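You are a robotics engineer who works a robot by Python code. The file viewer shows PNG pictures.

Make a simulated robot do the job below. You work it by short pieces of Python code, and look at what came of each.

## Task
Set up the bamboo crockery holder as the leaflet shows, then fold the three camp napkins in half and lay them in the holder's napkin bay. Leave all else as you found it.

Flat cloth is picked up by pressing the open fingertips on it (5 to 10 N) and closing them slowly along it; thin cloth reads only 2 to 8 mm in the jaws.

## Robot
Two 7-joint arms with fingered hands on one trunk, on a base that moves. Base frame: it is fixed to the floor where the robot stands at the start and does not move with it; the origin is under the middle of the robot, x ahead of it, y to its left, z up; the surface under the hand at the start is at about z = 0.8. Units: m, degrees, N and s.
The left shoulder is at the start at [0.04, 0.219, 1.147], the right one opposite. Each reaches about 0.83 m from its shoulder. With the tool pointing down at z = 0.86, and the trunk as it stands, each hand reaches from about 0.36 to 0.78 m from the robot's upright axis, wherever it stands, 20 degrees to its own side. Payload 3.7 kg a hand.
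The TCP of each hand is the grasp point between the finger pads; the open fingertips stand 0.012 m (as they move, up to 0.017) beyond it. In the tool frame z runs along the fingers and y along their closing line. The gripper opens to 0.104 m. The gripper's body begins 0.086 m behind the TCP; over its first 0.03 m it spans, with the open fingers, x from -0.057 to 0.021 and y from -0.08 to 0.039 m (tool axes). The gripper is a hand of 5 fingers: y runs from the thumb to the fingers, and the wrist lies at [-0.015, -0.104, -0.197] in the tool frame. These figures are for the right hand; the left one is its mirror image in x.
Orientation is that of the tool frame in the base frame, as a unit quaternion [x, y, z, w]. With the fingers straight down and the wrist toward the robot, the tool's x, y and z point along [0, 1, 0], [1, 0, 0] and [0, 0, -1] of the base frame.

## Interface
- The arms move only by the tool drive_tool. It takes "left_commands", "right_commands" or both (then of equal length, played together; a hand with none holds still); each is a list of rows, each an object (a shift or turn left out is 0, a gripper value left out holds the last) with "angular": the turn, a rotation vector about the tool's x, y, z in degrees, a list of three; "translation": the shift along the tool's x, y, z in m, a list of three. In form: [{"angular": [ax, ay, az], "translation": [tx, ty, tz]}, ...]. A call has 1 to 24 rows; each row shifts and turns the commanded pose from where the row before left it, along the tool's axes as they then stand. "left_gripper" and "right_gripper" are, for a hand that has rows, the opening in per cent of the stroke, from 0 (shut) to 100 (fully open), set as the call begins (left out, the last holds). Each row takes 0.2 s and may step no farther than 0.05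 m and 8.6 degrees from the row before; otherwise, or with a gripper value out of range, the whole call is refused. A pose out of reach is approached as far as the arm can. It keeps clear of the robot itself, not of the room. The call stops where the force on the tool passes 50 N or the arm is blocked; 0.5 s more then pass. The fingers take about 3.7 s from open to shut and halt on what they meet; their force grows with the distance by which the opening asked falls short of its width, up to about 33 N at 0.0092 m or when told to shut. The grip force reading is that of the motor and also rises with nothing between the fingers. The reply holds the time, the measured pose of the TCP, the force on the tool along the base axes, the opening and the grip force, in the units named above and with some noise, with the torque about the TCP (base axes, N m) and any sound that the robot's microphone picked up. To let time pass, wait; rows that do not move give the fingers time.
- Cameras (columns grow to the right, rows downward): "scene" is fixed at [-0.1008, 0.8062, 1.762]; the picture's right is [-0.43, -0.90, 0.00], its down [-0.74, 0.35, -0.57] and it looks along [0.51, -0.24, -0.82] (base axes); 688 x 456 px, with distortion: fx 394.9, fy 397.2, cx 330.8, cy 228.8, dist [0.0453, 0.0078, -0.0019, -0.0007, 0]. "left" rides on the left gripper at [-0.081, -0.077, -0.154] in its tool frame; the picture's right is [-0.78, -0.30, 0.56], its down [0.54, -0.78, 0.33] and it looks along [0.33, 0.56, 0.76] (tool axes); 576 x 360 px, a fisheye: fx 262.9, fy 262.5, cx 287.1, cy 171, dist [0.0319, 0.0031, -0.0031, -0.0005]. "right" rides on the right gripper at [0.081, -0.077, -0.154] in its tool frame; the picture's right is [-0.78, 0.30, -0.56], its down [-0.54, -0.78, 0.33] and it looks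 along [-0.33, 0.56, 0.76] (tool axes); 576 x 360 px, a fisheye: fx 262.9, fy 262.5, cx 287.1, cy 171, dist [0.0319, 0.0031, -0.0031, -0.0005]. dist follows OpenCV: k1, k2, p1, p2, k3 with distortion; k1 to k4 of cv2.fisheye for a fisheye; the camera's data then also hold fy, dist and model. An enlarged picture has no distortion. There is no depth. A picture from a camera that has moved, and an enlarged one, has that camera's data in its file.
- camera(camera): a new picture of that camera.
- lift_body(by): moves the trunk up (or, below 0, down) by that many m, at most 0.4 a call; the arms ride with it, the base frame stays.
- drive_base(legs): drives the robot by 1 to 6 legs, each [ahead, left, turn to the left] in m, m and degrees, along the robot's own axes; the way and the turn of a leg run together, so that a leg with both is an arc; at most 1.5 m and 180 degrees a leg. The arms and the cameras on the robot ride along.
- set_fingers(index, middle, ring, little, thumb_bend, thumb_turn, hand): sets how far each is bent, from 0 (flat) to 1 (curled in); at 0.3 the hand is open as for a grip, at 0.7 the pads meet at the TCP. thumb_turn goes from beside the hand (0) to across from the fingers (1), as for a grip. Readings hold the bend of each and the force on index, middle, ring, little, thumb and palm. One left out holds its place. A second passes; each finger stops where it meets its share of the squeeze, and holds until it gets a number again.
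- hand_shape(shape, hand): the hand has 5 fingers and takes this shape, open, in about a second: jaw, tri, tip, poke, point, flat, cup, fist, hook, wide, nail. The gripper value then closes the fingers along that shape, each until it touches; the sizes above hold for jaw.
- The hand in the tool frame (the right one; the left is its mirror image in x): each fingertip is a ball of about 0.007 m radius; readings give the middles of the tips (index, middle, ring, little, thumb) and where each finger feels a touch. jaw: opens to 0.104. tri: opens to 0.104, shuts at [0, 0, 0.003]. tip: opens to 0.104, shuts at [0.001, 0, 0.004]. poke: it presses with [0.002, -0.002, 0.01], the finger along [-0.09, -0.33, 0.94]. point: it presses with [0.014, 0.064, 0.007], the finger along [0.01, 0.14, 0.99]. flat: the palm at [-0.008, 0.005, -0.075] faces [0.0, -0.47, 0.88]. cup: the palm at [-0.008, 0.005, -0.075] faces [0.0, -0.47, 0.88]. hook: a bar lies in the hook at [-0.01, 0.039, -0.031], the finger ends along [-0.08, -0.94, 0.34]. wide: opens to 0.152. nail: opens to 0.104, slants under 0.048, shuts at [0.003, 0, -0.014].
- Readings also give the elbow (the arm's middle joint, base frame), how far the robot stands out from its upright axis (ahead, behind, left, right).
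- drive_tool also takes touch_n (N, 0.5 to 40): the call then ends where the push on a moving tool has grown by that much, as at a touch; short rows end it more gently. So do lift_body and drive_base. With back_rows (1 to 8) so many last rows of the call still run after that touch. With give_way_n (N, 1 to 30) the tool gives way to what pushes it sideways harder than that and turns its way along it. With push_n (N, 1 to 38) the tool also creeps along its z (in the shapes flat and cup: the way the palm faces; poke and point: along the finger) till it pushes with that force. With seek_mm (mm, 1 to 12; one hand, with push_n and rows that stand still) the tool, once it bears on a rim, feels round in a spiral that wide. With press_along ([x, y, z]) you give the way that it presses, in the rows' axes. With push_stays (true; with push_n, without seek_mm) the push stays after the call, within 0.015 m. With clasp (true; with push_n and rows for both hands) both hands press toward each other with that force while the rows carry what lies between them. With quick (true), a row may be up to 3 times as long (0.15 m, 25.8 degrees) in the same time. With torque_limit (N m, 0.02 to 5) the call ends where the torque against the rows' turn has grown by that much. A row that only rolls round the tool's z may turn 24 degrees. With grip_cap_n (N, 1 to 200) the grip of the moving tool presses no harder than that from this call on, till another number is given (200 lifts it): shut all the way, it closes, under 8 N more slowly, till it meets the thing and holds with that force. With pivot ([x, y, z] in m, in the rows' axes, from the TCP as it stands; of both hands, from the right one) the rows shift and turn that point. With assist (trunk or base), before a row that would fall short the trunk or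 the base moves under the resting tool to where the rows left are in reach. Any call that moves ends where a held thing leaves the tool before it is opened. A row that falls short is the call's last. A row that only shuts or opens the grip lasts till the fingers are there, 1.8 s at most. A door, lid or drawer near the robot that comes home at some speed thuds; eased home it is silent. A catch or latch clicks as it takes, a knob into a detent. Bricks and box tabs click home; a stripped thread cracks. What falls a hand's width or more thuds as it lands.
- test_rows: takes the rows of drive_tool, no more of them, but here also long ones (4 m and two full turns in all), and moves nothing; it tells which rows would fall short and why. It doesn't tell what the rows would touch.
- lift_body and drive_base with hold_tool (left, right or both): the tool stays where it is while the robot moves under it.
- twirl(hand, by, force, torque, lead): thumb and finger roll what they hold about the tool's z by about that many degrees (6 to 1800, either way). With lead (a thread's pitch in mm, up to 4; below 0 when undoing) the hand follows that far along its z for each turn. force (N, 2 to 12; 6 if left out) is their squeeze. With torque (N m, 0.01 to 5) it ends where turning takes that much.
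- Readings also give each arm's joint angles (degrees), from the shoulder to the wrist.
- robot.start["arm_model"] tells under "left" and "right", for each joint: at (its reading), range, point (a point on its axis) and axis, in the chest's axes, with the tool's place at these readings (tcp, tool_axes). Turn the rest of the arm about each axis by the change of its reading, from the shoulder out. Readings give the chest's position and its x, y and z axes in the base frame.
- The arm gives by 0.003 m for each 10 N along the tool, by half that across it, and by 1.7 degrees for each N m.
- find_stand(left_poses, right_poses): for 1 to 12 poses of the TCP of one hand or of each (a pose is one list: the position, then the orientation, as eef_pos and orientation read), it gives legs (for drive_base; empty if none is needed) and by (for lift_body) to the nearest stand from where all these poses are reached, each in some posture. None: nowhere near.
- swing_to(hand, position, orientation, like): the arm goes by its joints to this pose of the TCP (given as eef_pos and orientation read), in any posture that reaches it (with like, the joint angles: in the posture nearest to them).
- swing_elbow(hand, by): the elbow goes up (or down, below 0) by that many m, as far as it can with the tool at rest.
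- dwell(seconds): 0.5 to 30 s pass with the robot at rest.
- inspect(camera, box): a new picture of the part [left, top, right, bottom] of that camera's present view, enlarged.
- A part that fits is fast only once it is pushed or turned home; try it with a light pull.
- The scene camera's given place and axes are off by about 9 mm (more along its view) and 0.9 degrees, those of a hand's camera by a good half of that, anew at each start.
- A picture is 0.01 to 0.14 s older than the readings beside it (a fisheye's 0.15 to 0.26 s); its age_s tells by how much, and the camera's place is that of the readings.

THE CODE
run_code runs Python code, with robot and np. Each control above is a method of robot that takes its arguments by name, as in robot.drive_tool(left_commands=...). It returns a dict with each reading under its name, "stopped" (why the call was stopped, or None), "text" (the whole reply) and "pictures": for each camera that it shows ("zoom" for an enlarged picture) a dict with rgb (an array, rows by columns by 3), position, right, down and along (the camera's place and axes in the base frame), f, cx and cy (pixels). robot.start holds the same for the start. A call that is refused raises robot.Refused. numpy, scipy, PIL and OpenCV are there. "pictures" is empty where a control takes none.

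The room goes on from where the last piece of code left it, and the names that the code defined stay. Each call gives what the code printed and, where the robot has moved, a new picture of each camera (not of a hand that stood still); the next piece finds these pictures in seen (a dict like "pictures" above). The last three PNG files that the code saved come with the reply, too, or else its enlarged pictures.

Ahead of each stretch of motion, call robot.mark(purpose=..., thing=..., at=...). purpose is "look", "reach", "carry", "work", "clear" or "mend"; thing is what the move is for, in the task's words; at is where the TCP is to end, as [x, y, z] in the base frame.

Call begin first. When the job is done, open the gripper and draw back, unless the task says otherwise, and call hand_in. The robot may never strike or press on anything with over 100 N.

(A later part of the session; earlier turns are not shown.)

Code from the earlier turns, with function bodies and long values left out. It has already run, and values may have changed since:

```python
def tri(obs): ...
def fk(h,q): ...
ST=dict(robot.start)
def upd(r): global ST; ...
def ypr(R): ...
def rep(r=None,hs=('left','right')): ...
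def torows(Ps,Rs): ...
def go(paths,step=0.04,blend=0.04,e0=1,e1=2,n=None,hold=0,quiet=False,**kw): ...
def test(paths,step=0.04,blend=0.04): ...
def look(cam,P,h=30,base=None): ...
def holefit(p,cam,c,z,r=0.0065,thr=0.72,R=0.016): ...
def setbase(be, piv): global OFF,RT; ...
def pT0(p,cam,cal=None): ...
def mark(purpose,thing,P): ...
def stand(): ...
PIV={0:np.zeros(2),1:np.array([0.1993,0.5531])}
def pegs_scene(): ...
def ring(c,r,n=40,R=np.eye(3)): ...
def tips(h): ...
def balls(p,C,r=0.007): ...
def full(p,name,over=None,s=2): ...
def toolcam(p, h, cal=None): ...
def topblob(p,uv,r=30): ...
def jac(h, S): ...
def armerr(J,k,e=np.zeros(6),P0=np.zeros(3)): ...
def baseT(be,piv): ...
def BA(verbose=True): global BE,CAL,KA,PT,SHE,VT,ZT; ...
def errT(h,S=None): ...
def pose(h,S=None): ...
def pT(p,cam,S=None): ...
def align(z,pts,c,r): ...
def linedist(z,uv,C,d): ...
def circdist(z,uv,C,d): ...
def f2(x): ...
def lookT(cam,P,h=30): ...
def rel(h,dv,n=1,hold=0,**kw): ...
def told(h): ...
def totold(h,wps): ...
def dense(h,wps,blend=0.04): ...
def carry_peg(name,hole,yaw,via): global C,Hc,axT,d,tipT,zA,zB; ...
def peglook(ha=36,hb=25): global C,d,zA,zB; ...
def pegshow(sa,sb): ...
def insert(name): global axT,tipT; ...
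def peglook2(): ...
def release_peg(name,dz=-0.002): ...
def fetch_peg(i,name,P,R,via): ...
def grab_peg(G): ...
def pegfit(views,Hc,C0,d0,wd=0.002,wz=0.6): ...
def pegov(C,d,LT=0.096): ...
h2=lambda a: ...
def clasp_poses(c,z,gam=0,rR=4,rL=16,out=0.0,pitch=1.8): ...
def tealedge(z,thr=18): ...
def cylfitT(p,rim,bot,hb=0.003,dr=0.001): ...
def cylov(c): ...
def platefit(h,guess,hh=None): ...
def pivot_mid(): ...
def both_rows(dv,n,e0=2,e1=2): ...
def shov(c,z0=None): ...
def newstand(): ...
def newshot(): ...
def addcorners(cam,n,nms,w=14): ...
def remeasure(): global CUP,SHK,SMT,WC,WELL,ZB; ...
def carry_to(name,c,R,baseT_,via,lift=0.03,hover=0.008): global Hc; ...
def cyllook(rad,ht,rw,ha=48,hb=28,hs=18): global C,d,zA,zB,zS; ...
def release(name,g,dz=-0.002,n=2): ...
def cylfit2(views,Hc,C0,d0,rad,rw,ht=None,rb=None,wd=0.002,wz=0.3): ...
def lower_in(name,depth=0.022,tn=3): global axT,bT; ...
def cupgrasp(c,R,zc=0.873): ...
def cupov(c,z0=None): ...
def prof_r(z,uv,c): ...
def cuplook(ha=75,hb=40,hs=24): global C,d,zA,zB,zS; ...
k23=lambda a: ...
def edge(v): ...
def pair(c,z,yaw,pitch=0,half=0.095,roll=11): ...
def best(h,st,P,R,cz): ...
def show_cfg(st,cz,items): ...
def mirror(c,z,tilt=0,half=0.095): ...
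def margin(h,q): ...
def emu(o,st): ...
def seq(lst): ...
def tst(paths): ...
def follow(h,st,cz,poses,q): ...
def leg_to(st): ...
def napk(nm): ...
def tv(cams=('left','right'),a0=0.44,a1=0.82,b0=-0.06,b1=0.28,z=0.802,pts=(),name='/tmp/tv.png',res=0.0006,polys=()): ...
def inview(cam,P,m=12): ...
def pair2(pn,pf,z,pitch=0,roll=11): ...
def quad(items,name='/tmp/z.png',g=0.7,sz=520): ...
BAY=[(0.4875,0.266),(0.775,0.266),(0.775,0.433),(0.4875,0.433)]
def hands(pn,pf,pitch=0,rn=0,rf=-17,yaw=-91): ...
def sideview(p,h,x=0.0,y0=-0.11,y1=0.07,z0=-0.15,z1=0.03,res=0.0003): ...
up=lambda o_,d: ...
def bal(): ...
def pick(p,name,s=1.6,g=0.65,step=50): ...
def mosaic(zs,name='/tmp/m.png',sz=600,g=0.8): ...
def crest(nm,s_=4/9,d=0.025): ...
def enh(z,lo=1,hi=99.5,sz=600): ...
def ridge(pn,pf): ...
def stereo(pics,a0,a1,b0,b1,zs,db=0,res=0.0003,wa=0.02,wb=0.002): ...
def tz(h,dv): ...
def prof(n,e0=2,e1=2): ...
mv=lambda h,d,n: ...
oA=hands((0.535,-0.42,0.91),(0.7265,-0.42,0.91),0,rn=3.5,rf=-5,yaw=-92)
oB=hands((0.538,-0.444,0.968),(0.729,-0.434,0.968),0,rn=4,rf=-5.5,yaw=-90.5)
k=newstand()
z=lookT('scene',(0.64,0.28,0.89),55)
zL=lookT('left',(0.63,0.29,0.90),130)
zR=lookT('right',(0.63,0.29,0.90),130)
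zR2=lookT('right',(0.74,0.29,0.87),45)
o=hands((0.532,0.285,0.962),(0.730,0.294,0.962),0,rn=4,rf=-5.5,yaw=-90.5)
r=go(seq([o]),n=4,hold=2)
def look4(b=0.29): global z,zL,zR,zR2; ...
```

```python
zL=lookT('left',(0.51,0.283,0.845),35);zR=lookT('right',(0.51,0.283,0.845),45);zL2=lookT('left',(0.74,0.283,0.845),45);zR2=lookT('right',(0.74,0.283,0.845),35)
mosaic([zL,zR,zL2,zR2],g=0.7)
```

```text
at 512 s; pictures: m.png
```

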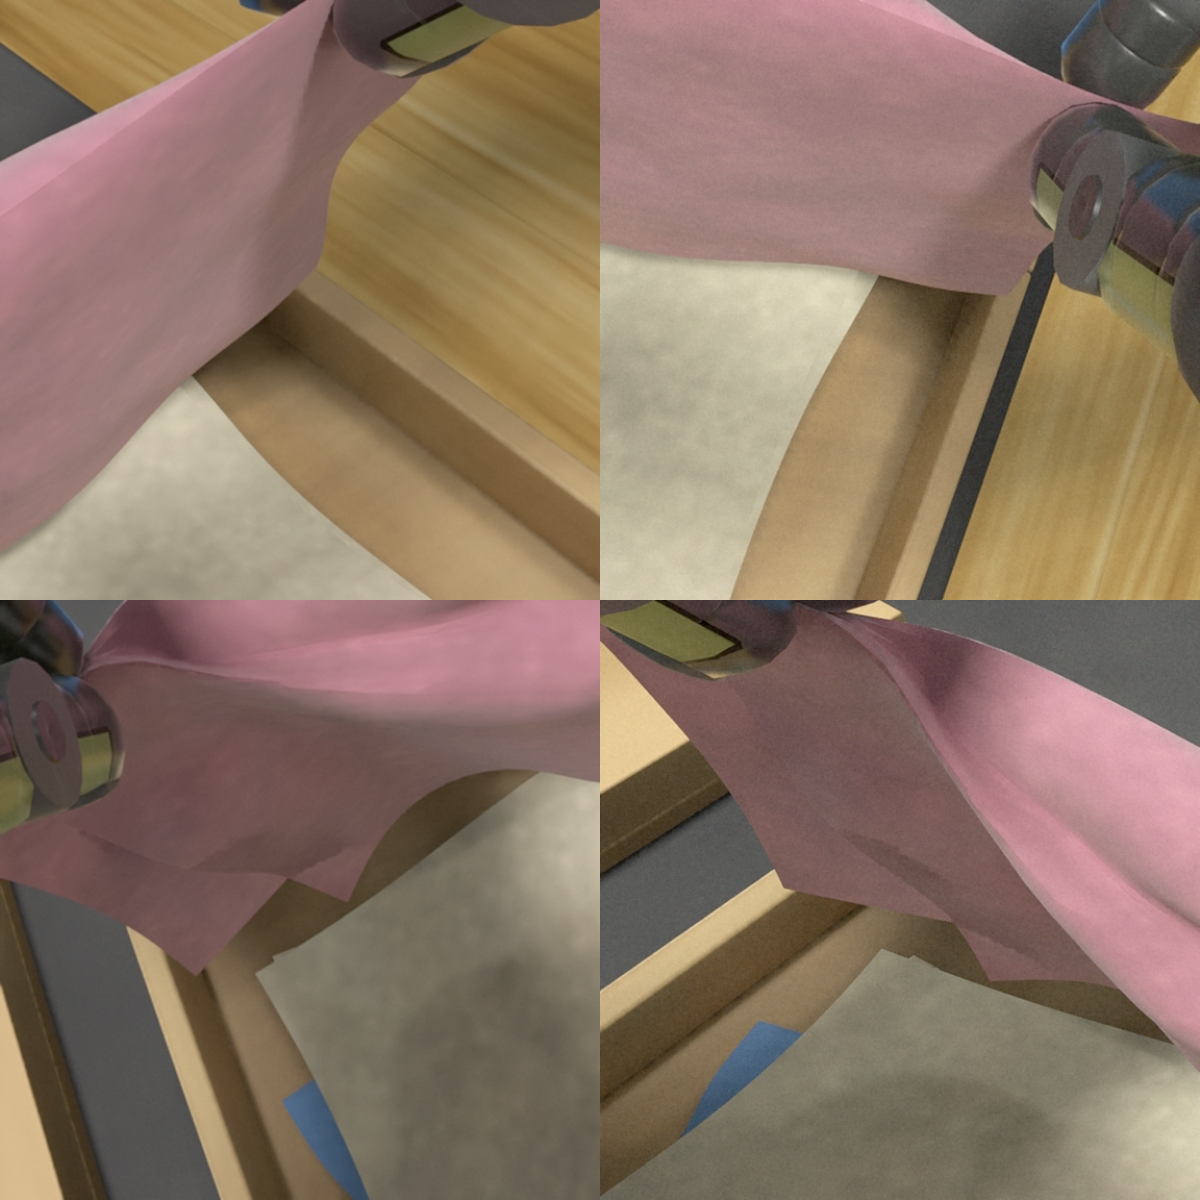

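```python
s=576/600
T_=lambda z1,p1,z2,p2:tri([(z1,np.array(p1)*s),(z2,np.array(p2)*s)])
print('near',T_(zL,(318,268),zR,(410,295)))
print('far right layer',T_(zL2,(199,375),zR2,(186,289)))
print('far left layer',T_(zL2,(349,302),zR2,(391,381)))
print('beige far corner',T_(zL2,(256,372),zR2,(283,350)))
print(tips('left')[[0,4]],tips('right')[[0,4]])
```

```text
near (array([0.4888, 0.2756, 0.8355]), [0.0004429566472917921, 0.000442956647291747])
far right layer (array([0.7601, 0.2927, 0.8504]), [0.0006375854377081492, 0.0006375854377081457])
far left layer (array([0.7346, 0.2866, 0.8274]), [0.0006972031652506594, 0.0006972031652507489])
beige far corner (array([0.7629, 0.2857, 0.809 ]), [0.0010257715102171422, 0.001025771510217191])
[[0.7294 0.2777 0.9587]
 [0.7292 0.291  0.9596]] [[0.534  0.2778 0.9601]
 [0.5319 0.293  0.9609]]
at 512 s; pictures: none, as the robot has not moved
```

```python
def oo(b,z,pr=0,pl=0):
    return {'right':hands((0.5395,b,z),(0,0,0),pr,rn=4,yaw=-90.5)['right'],'left':hands((0,0,0),(0.737,b+0.009,z),pl,rf=-5.5,yaw=-90.5)['left']}
W=[oo(0.232,0.957),oo(0.228,0.938),oo(0.29,0.935),oo(0.347,0.895,-1,-4),oo(0.391,0.844,-3,-8)]
test(seq(W),step=0.02,blend=0.015)
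```

```text
16 every row is in reach
left fingertips at the last pose, as now bent (base frame): [[0.505, 0.661, 0.837], [0.513, 0.676, 0.9], [0.529, 0.684, 0.907], [0.54, 0.69, 0.911], [0.499, 0.673, 0.841]]
right fingertips at the last pose, as now bent (base frame): [[0.323, 0.581, 0.844], [0.308, 0.578, 0.904], [0.292, 0.574, 0.91], [0.28, 0.569, 0.913], [0.315, 0.593, 0.845]]
at 514 s; pictures: scene
```

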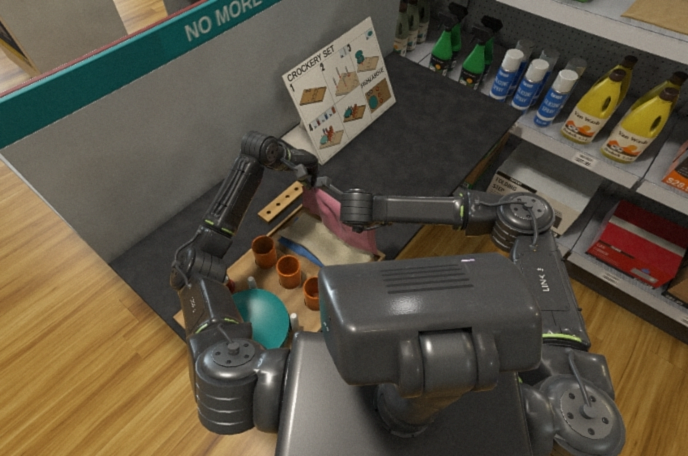

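```python
r=go(seq(W[:4]),step=0.016,blend=0.015,e1=1)
tv(a0=0.45,a1=0.82,b0=0.20,b1=0.47,z=0.818,polys=[BAY],res=0.0005)
z=lookT('scene',(0.64,0.31,0.86),55);mosaic([z,lookT('right',(0.72,0.31,0.84),70)],g=0.7)
```

```text
stopped: None t 517.2 {"left joints allow a turn about the tool's z of": [70.0, -170.0], "right joints allow a turn about the tool's z of": [250.0, -100.0]}
left P [0.7365 0.3558 0.8946] ypr [-90.3  -3.7  -5.5] F [ 0.5 -0.4  0.4] T [ 0.08  0.05 -0.04] gap 0.0019 gf 11.8 ff [0.0, 0.1, 0.0, 0.0, 0.0, 0.1] q [43.2, 38.7, -31.4, 84.2, 63.1, -75.4, -11.9]
right P [0.5387 0.3474 0.8951] ypr [-90.5  -1.    3.8] F [ 0.2  0.5 -0.4] T [-0.09  0.01 -0.01] gap 0.0091 gf 11.7 ff [0.0, 0.0, 0.0, 0.0, 0.0, 0.0] q [79.1, -3.3, -97.8, 89.8, -130.6, 103.0, -50.8]
at 519 s; pictures: scene, right, left, tv.png, m.png
```

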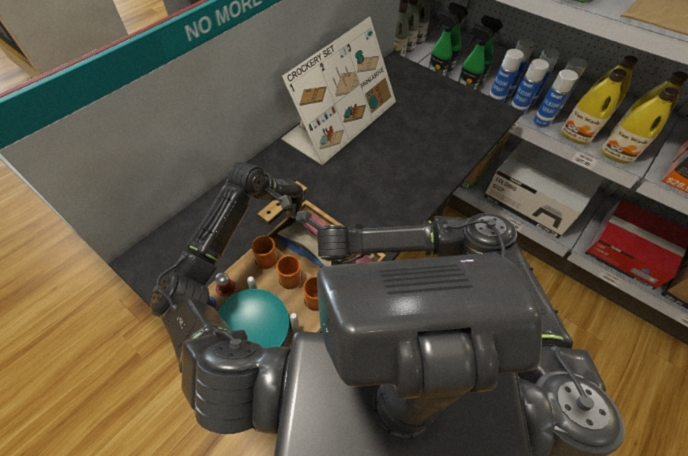

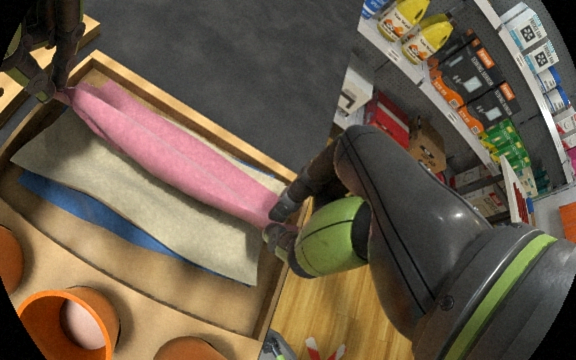

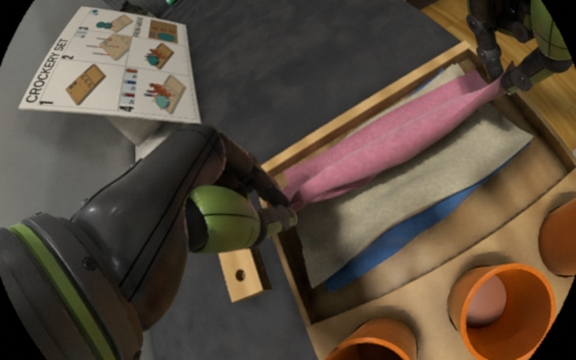

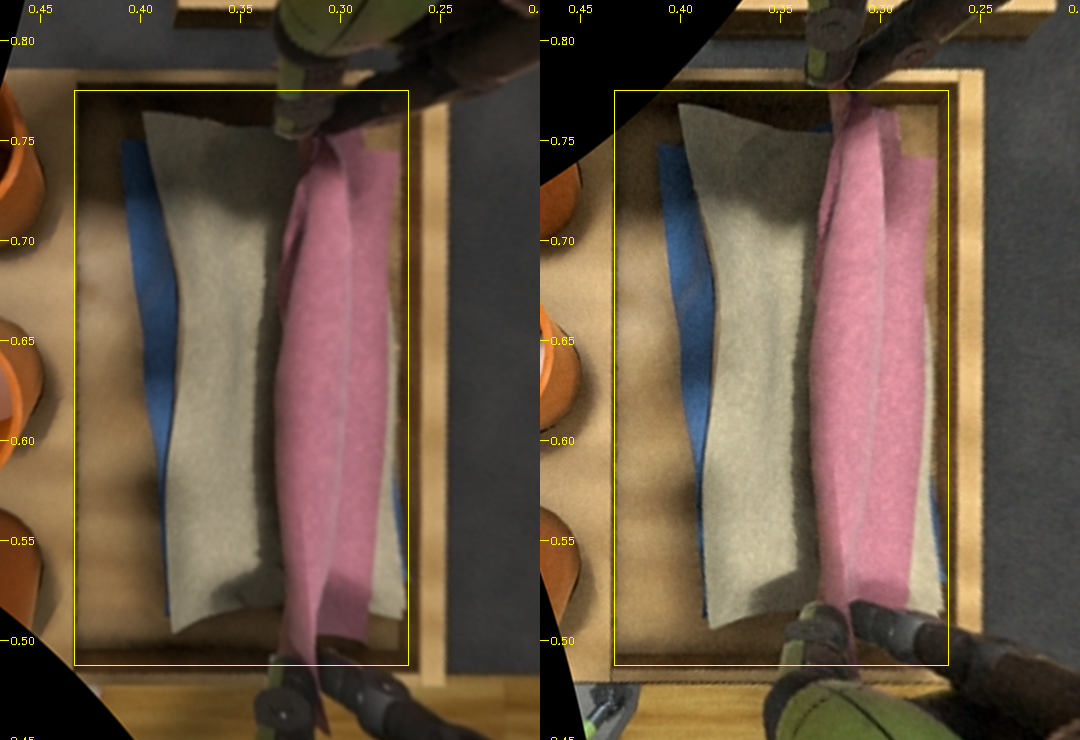

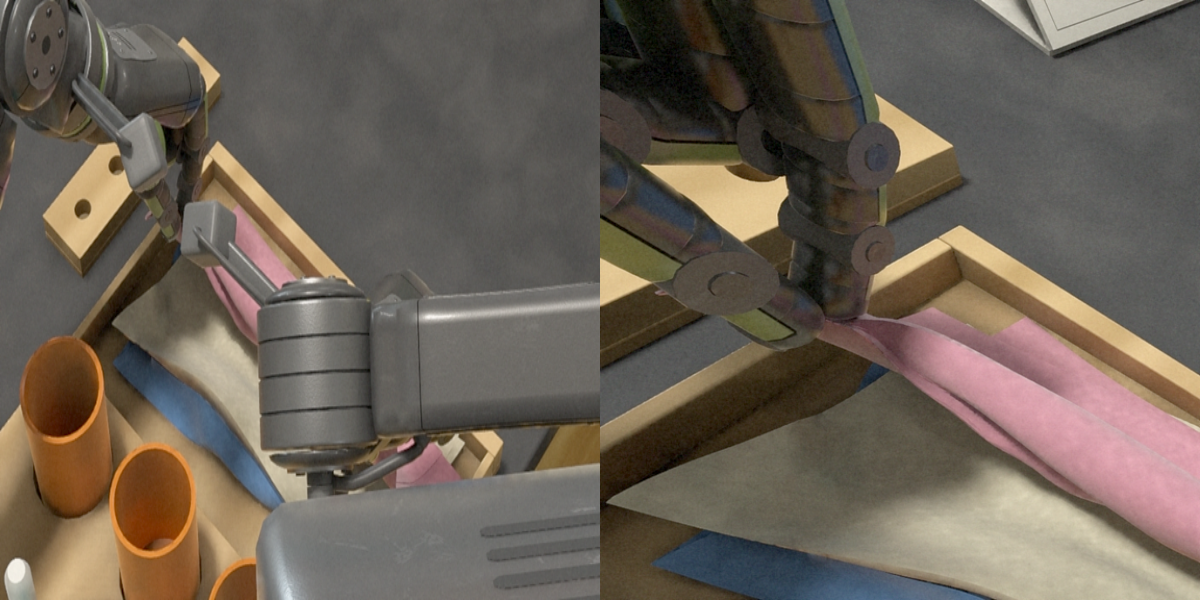

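```python
mark('mend','pink napkin: match the far corners',(0.523,0.285,0.931))
o1=hands((0.534,0.315,0.922),(0.7315,0.318,0.922),0,rn=4,rf=-5.5,yaw=-90.5)
o2=hands((0.523,0.284,0.931),(0.7195,0.280,0.929),0,rn=4,rf=-5.5,yaw=-90.5)
r=go(seq([o1,o2]),step=0.014,blend=0.015,hold=1)
zL=lookT('left',(0.51,0.283,0.825),35);zR=lookT('right',(0.51,0.283,0.825),45);zL2=lookT('left',(0.745,0.283,0.825),40);zR2=lookT('right',(0.745,0.283,0.825),30)
mosaic([zL,zR,zL2,zR2],g=0.7)
z=lookT('scene',(0.64,0.29,0.86),55);mosaic([z,lookT('scene',(0.74,0.29,0.84),25)],g=0.7,name='/tmp/s.png')
```

```text
stopped: None t 520.5 {"left joints allow a turn about the tool's z of": [50.0, -140.0], "right joints allow a turn about the tool's z of": [250.0, -100.0]}
left P [0.7195 0.2798 0.929 ] ypr [-90.9  -0.2  -5.3] F [ 0.5 -0.2  0.4] T [ 0.04  0.05 -0.04] gap 0.0019 gf 11.5 ff [0.1, 0.1, 0.0, 0.0, 0.0, 0.0] q [52.4, 29.2, -34.1, 75.2, 59.6, -74.7, -11.3]
right P [0.5229 0.2836 0.9314] ypr [-90.5  -0.1   3.9] F [ 0.1  0.4 -0.5] T [-0.08  0.02 -0.01] gap 0.0091 gf 12.3 ff [0.1, 0.1, 0.0, 0.0, 0.0, 0.0] q [84.2, 5.1, -96.0, 92.6, -128.7, 100.9, -57.0]
at 522 s; pictures: scene, right, left, m.png, s.png
```

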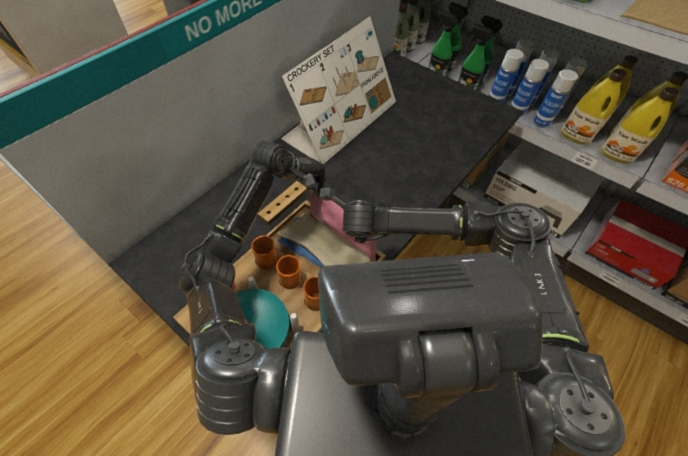

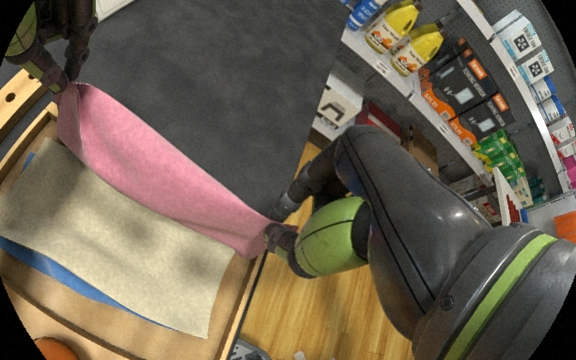

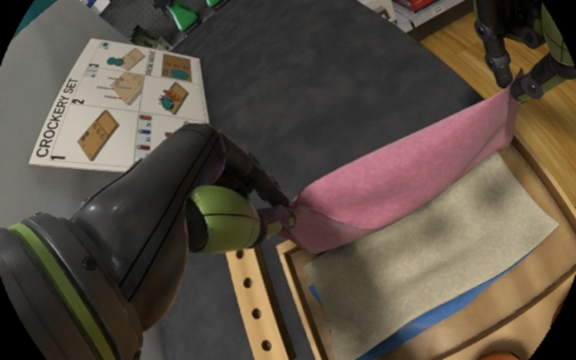

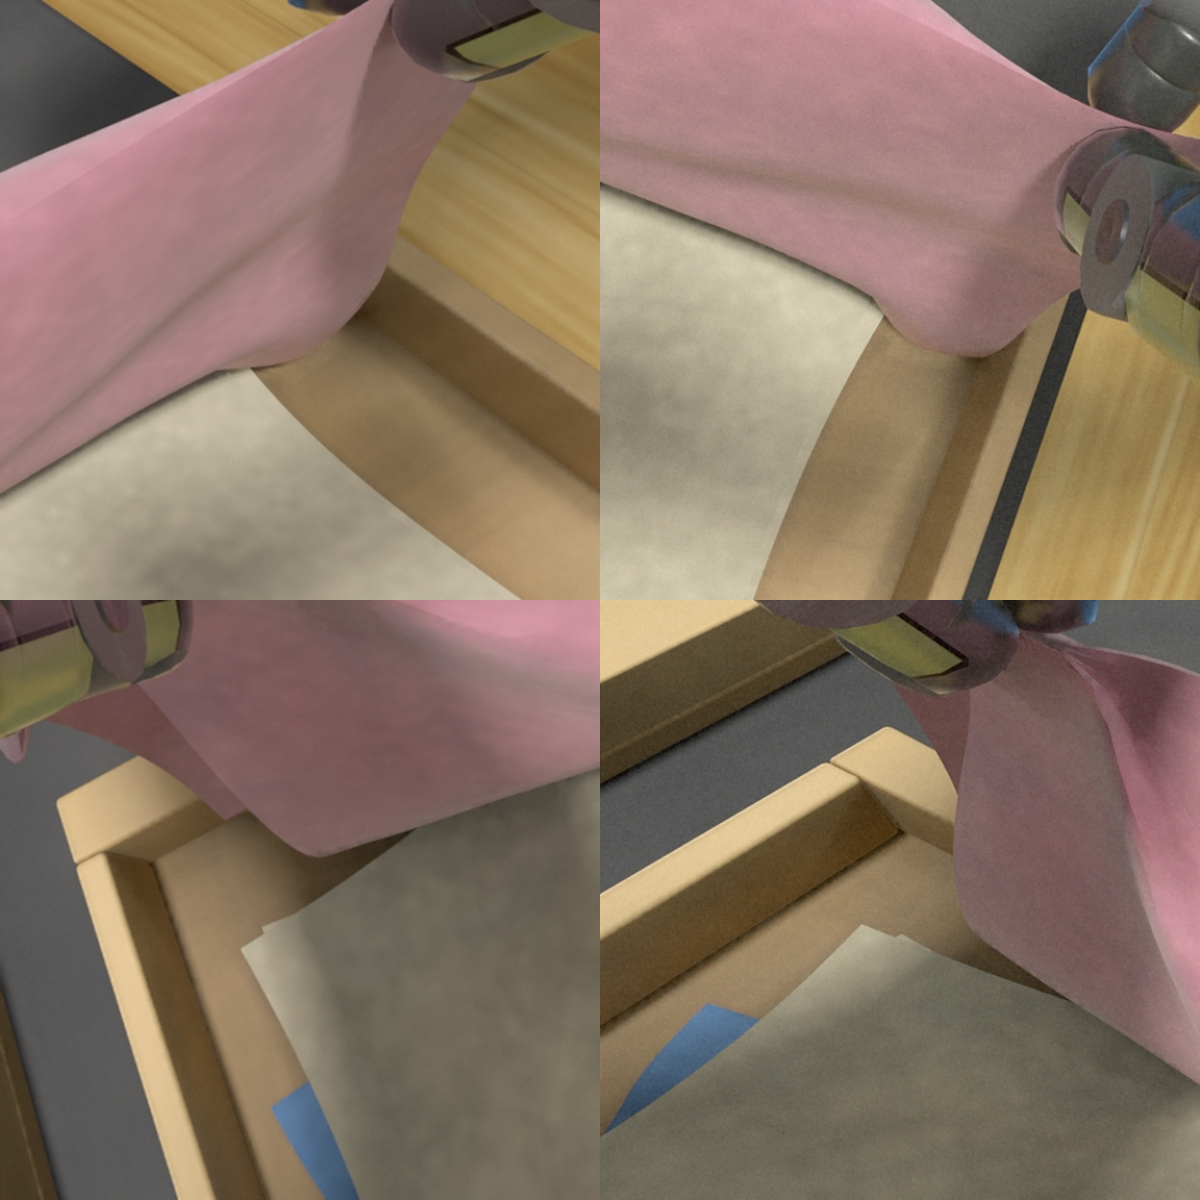

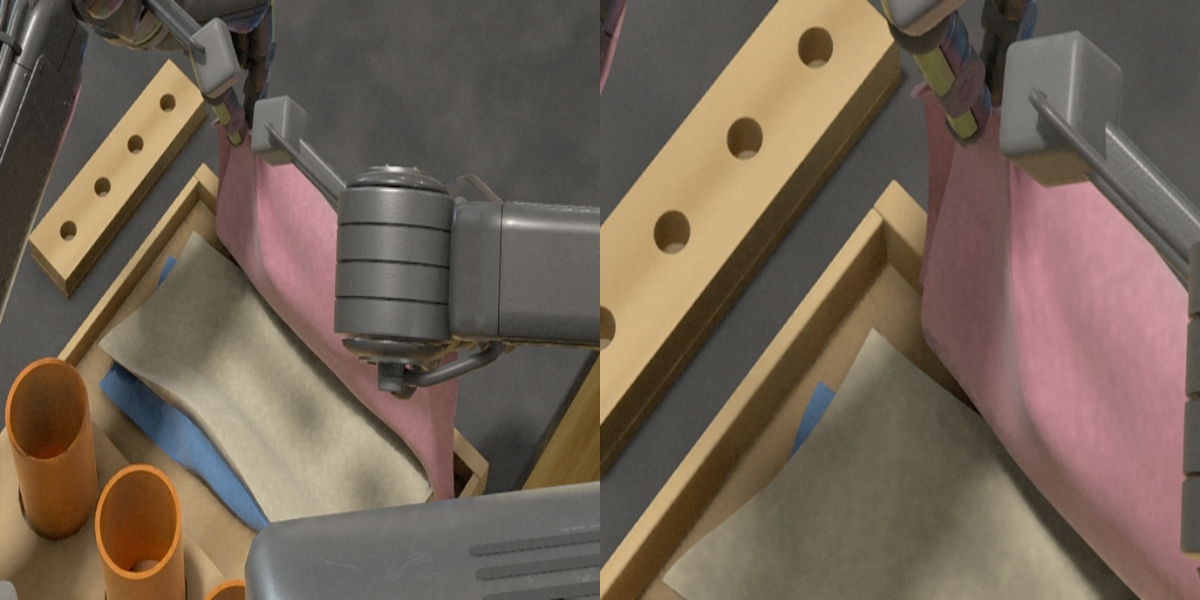

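```python
mark('carry','pink napkin into the napkin bay',(0.526,0.386,0.842))
o1=hands((0.523,0.290,0.921),(0.7195,0.284,0.917),0,rn=4,rf=-5.5,yaw=-90.5)
o2=hands((0.525,0.340,0.880),(0.7215,0.330,0.877),-1,rn=4,rf=-5.5,yaw=-90.5)
o3=hands((0.526,0.385,0.842),(0.7225,0.374,0.841),-1,rn=4,rf=-5.5,yaw=-90.5)
r=go(seq([o1,o2,o3]),step=0.015,blend=0.01)
tv(a0=0.45,a1=0.82,b0=0.22,b1=0.47,z=0.818,polys=[BAY],res=0.0005)
quad([('left',(0.525,0.32,0.82),55),('right',(0.735,0.32,0.82),55),('left',(0.63,0.33,0.82),120),('right',(0.63,0.33,0.82),120)],g=0.8,sz=600)
```

```text
stopped: None t 524.2 {"left joints allow a turn about the tool's z of": [90.0, -110.0], "right joints allow a turn about the tool's z of": [270.0, -120.0]}
left P [0.7221 0.3744 0.841 ] ypr [-90.3  -1.2  -5.8] F [ 0.5 -0.4  0.6] T [ 0.08  0.03 -0.04] gap 0.0019 gf 12.1 ff [0.0, 0.1, 0.0, 0.0, 0.0, 0.1] q [33.3, 40.4, -30.0, 87.4, 62.5, -66.5, -13.8]
right P [0.5256 0.3853 0.8415] ypr [-90.2  -0.9   4.1] F [ 0.2  0.4 -0.4] T [-0.08  0.02  0.  ] gap 0.0091 gf 11.9 ff [0.1, 0.0, 0.1, 0.1, 0.0, 0.1] q [70.0, -5.5, -100.3, 90.5, -138.5, 104.3, -46.4]
at 529 s; pictures: scene, right, left, tv.png, z.png
```

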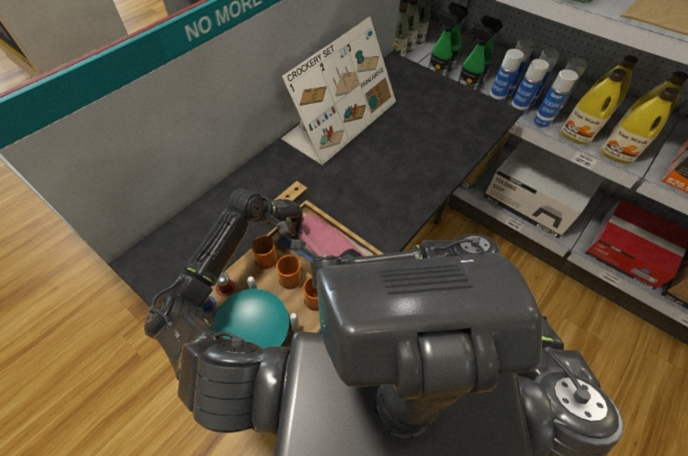

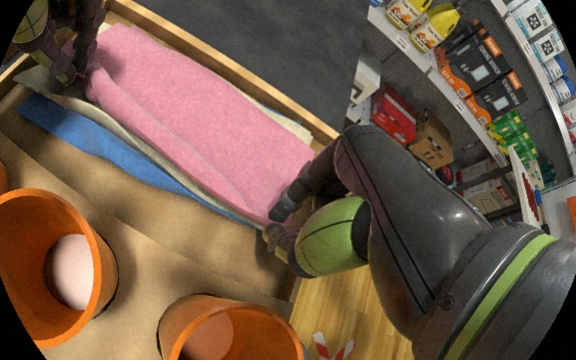

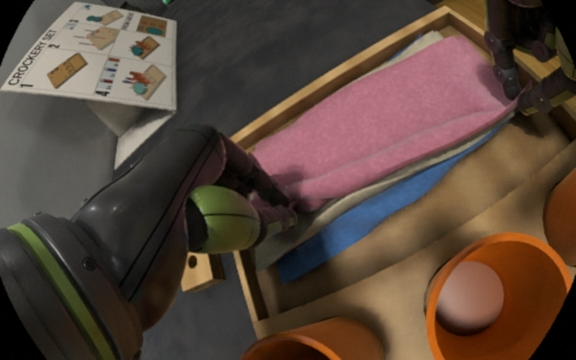

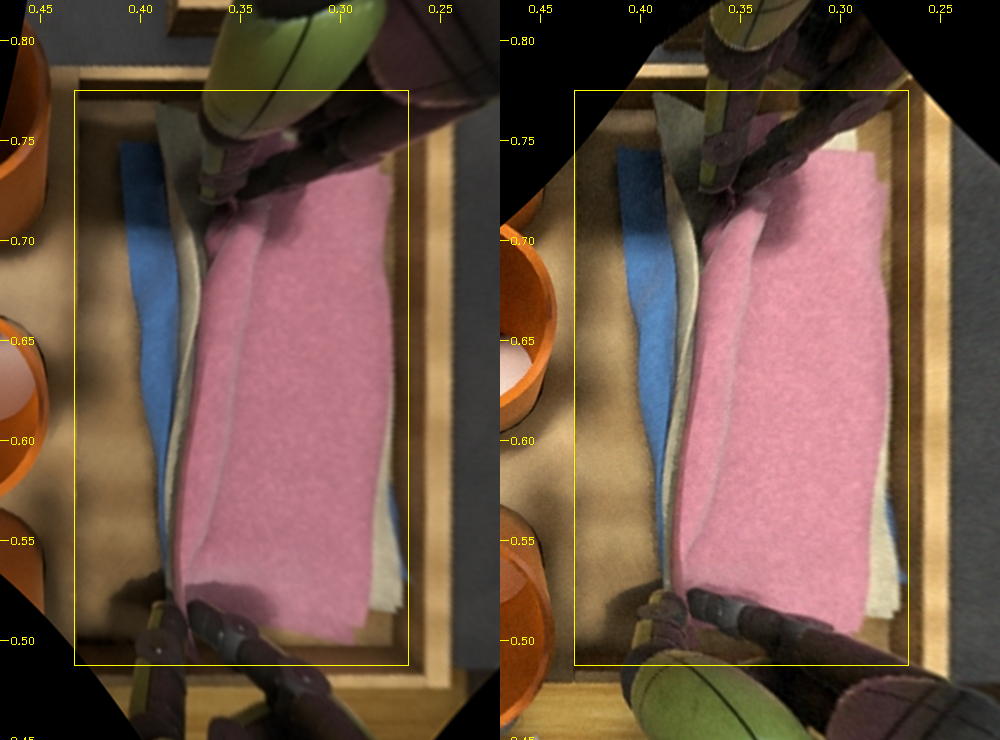

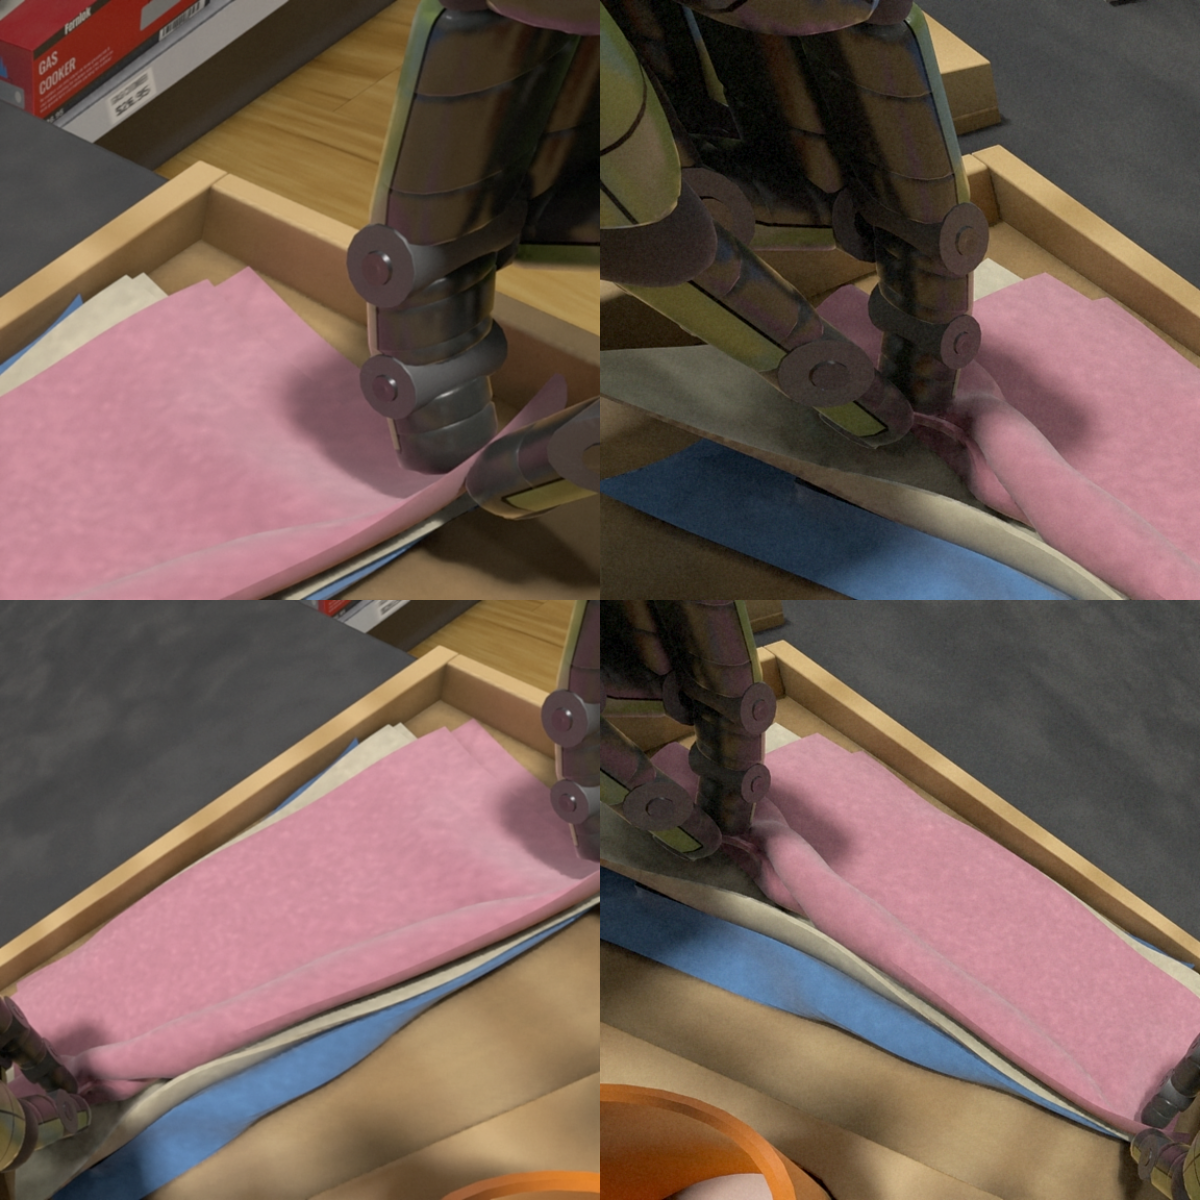

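```python
o3=hands((0.528,0.396,0.840),(0.7255,0.398,0.840),-6,rn=4,rf=-5.5,yaw=-90.5)
r=go(seq([o3]),step=0.01)
tv(a0=0.45,a1=0.82,b0=0.22,b1=0.47,z=0.818,polys=[BAY],res=0.0005)
quad([('left',(0.525,0.34,0.82),55),('right',(0.735,0.34,0.82),55),('left',(0.63,0.34,0.82),120),('right',(0.63,0.34,0.82),120)],g=0.8,sz=600)
```

```text
stopped: None t 533.3 {"left joints allow a turn about the tool's z of": [90.0, -100.0], "right joints allow a turn about the tool's z of": [270.0, -120.0]}
left P [0.725  0.3979 0.8403] ypr [-90.8  -6.1  -5.8] F [ 0.2 -0.8  0.7] T [ 0.11  0.   -0.04] gap 0.0019 gf 11.9 ff [0.0, 0.0, 0.1, 0.0, 0.0, 0.1] q [33.7, 42.5, -30.8, 88.6, 62.9, -71.0, -12.7]
right P [0.528  0.3957 0.8393] ypr [-90.6  -6.1   3.8] F [ 0.1  0.3 -0.3] T [-0.05  0.02  0.  ] gap 0.0089 gf 11.2 ff [0.0, 0.1, 0.0, 0.0, 0.0, 0.1] q [69.2, -4.8, -97.8, 89.9, -135.6, 102.2, -47.7]
at 536 s; pictures: scene, right, left, tv.png, z.png
```

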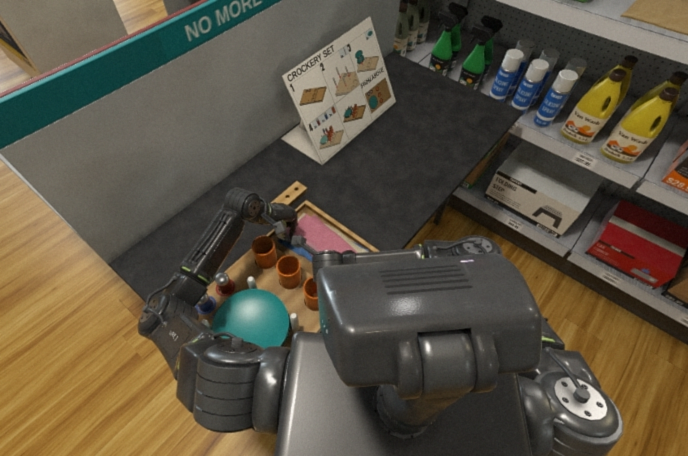

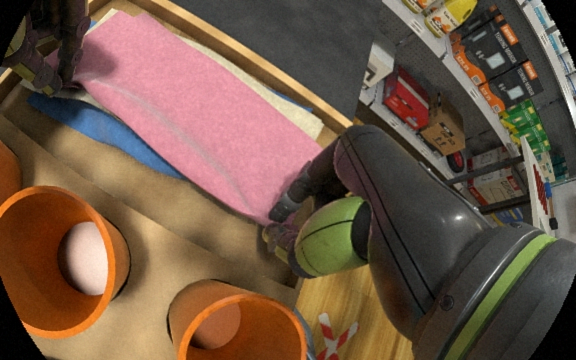

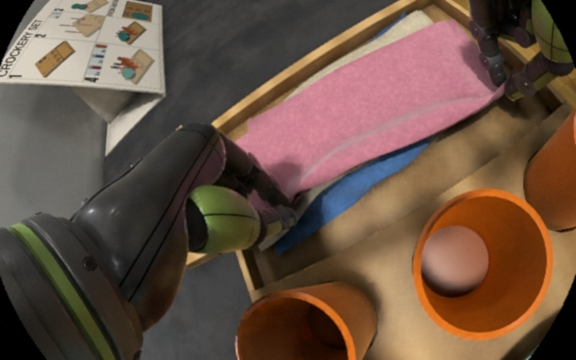

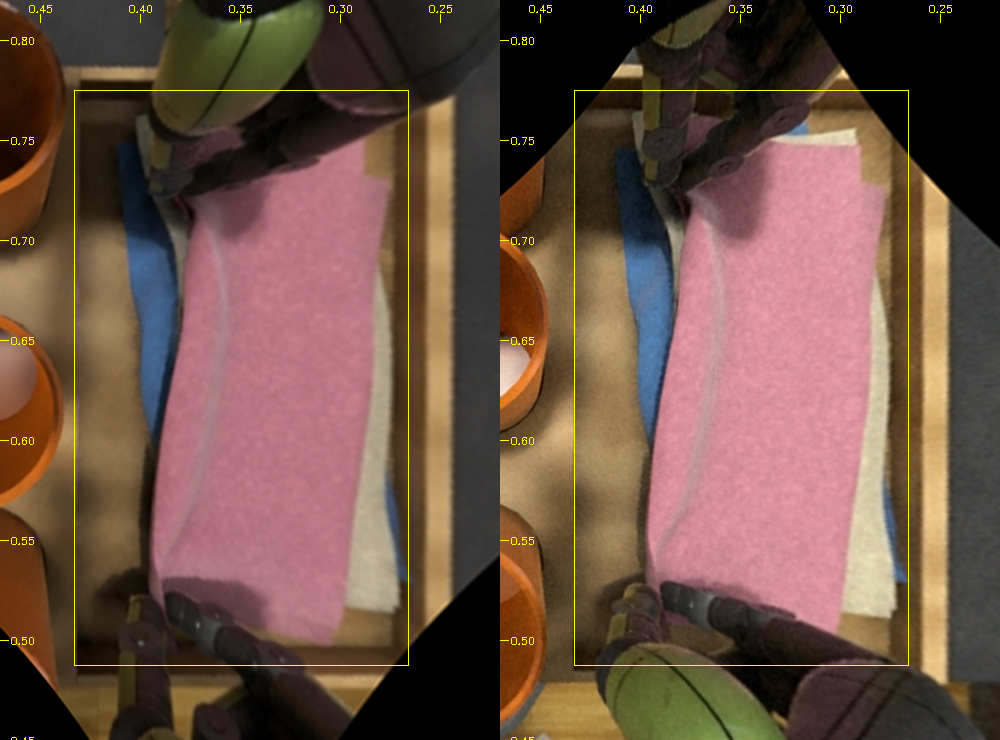

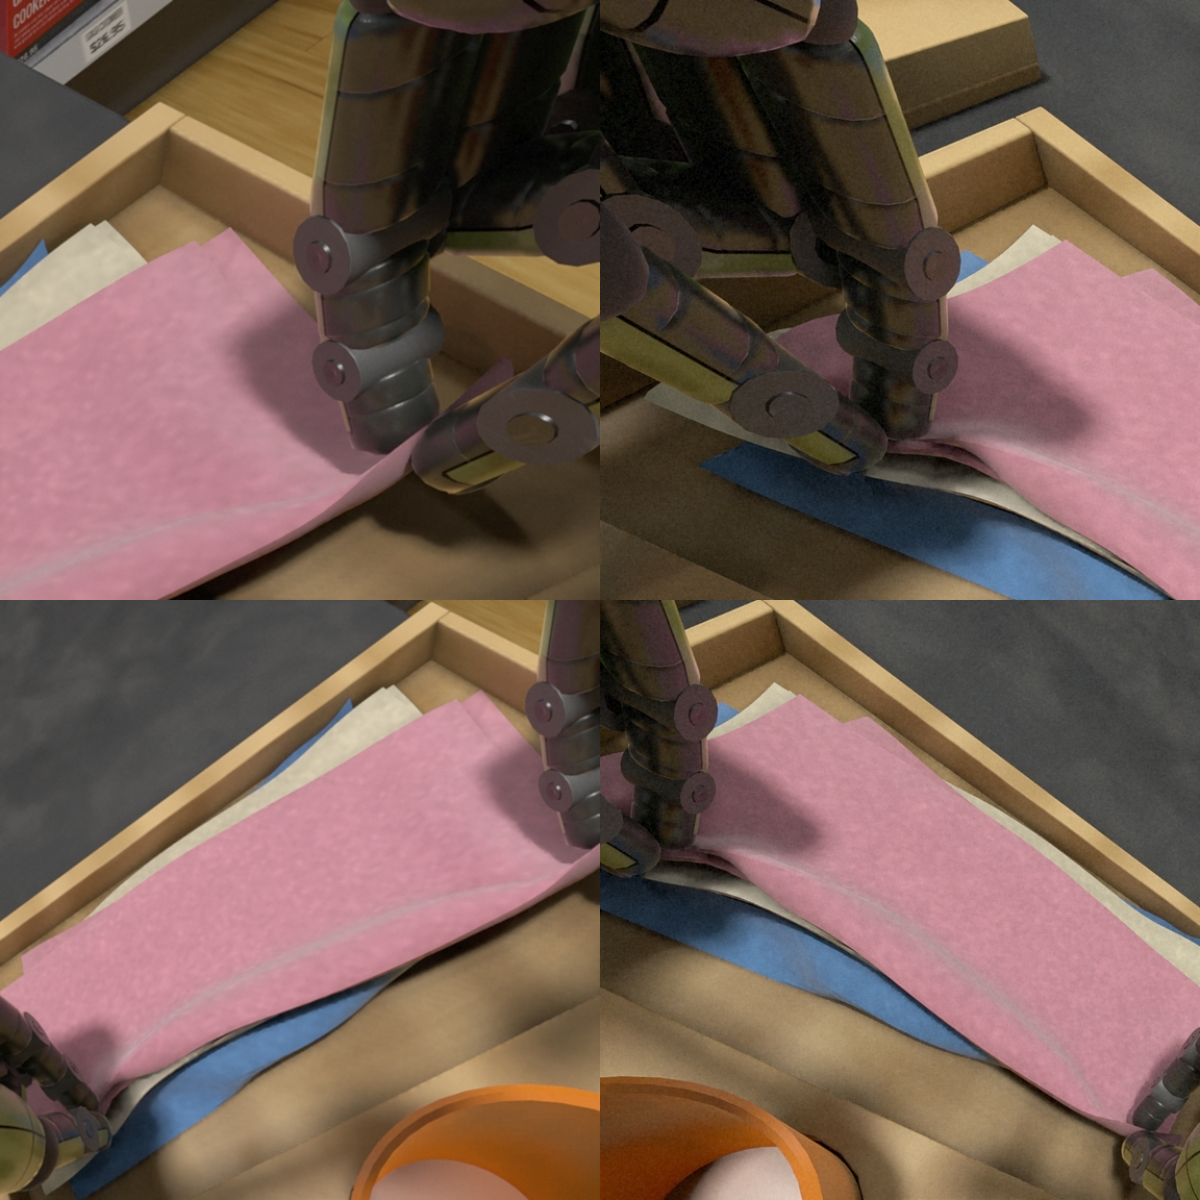

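```python
mark('clear','pink napkin',(0.533,0.355,0.94))
o4=hands((0.528,0.400,0.844),(0.7255,0.396,0.844),-6,rn=4,rf=-5.5,yaw=-90.5)
r=go(seq([o4]),n=4,left_gripper=22,right_gripper=22,quiet=True);print(r['stopped'],ST['left_finger_gap'],ST['right_finger_gap'])
o5=hands((0.528,0.401,0.88),(0.7255,0.397,0.88),-4,rn=4,rf=-5.5,yaw=-90.5)
o6=hands((0.528,0.355,0.945),(0.725,0.355,0.945),0,rn=3.5,rf=-5.5,yaw=-90.5)
r=go(seq([o5]),step=0.02,e1=0,quiet=True,left_gripper=22,right_gripper=22);print(r['stopped'])
r=go(seq([o6]),step=0.03,e0=0,left_gripper=70,right_gripper=70)
tv(a0=0.45,a1=0.82,b0=0.22,b1=0.47,z=0.820,polys=[BAY],res=0.0005)
zs=[lookT('left',(0.525,0.34,0.82),55),lookT('right',(0.525,0.34,0.82),70),lookT('left',(0.735,0.34,0.82),70),lookT('right',(0.735,0.34,0.82),55)]
mosaic(zs,g=0.8)
```

```text
None 0.0245 0.024
None
stopped: None t 540.2 {"left joints allow a turn about the tool's z of": [90.0, -180.0], "right joints allow a turn about the tool's z of": [240.0, -110.0]}
left P [0.7251 0.3545 0.945 ] ypr [-90.5  -0.   -5.2] F [ 0.5 -0.4  0.4] T [ 0.08  0.04 -0.05] gap 0.0725 gf 0.0 ff [0.1, 0.1, 0.0, 0.0, 0.0, 0.0] q [44.4, 40.6, -28.9, 91.2, 64.6, -77.7, -7.7]
right P [0.5277 0.3547 0.9444] ypr [-90.6   0.1   3.8] F [ 0.3  0.4 -0.2] T [-0.08  0.04 -0.01] gap 0.0737 gf 0.0 ff [0.0, 0.0, 0.1, 0.1, 0.1, 0.0] q [82.2, -2.4, -93.1, 95.7, -128.1, 109.9, -50.2]
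at 540 s; pictures: scene, right, left, tv.png, m.png
```

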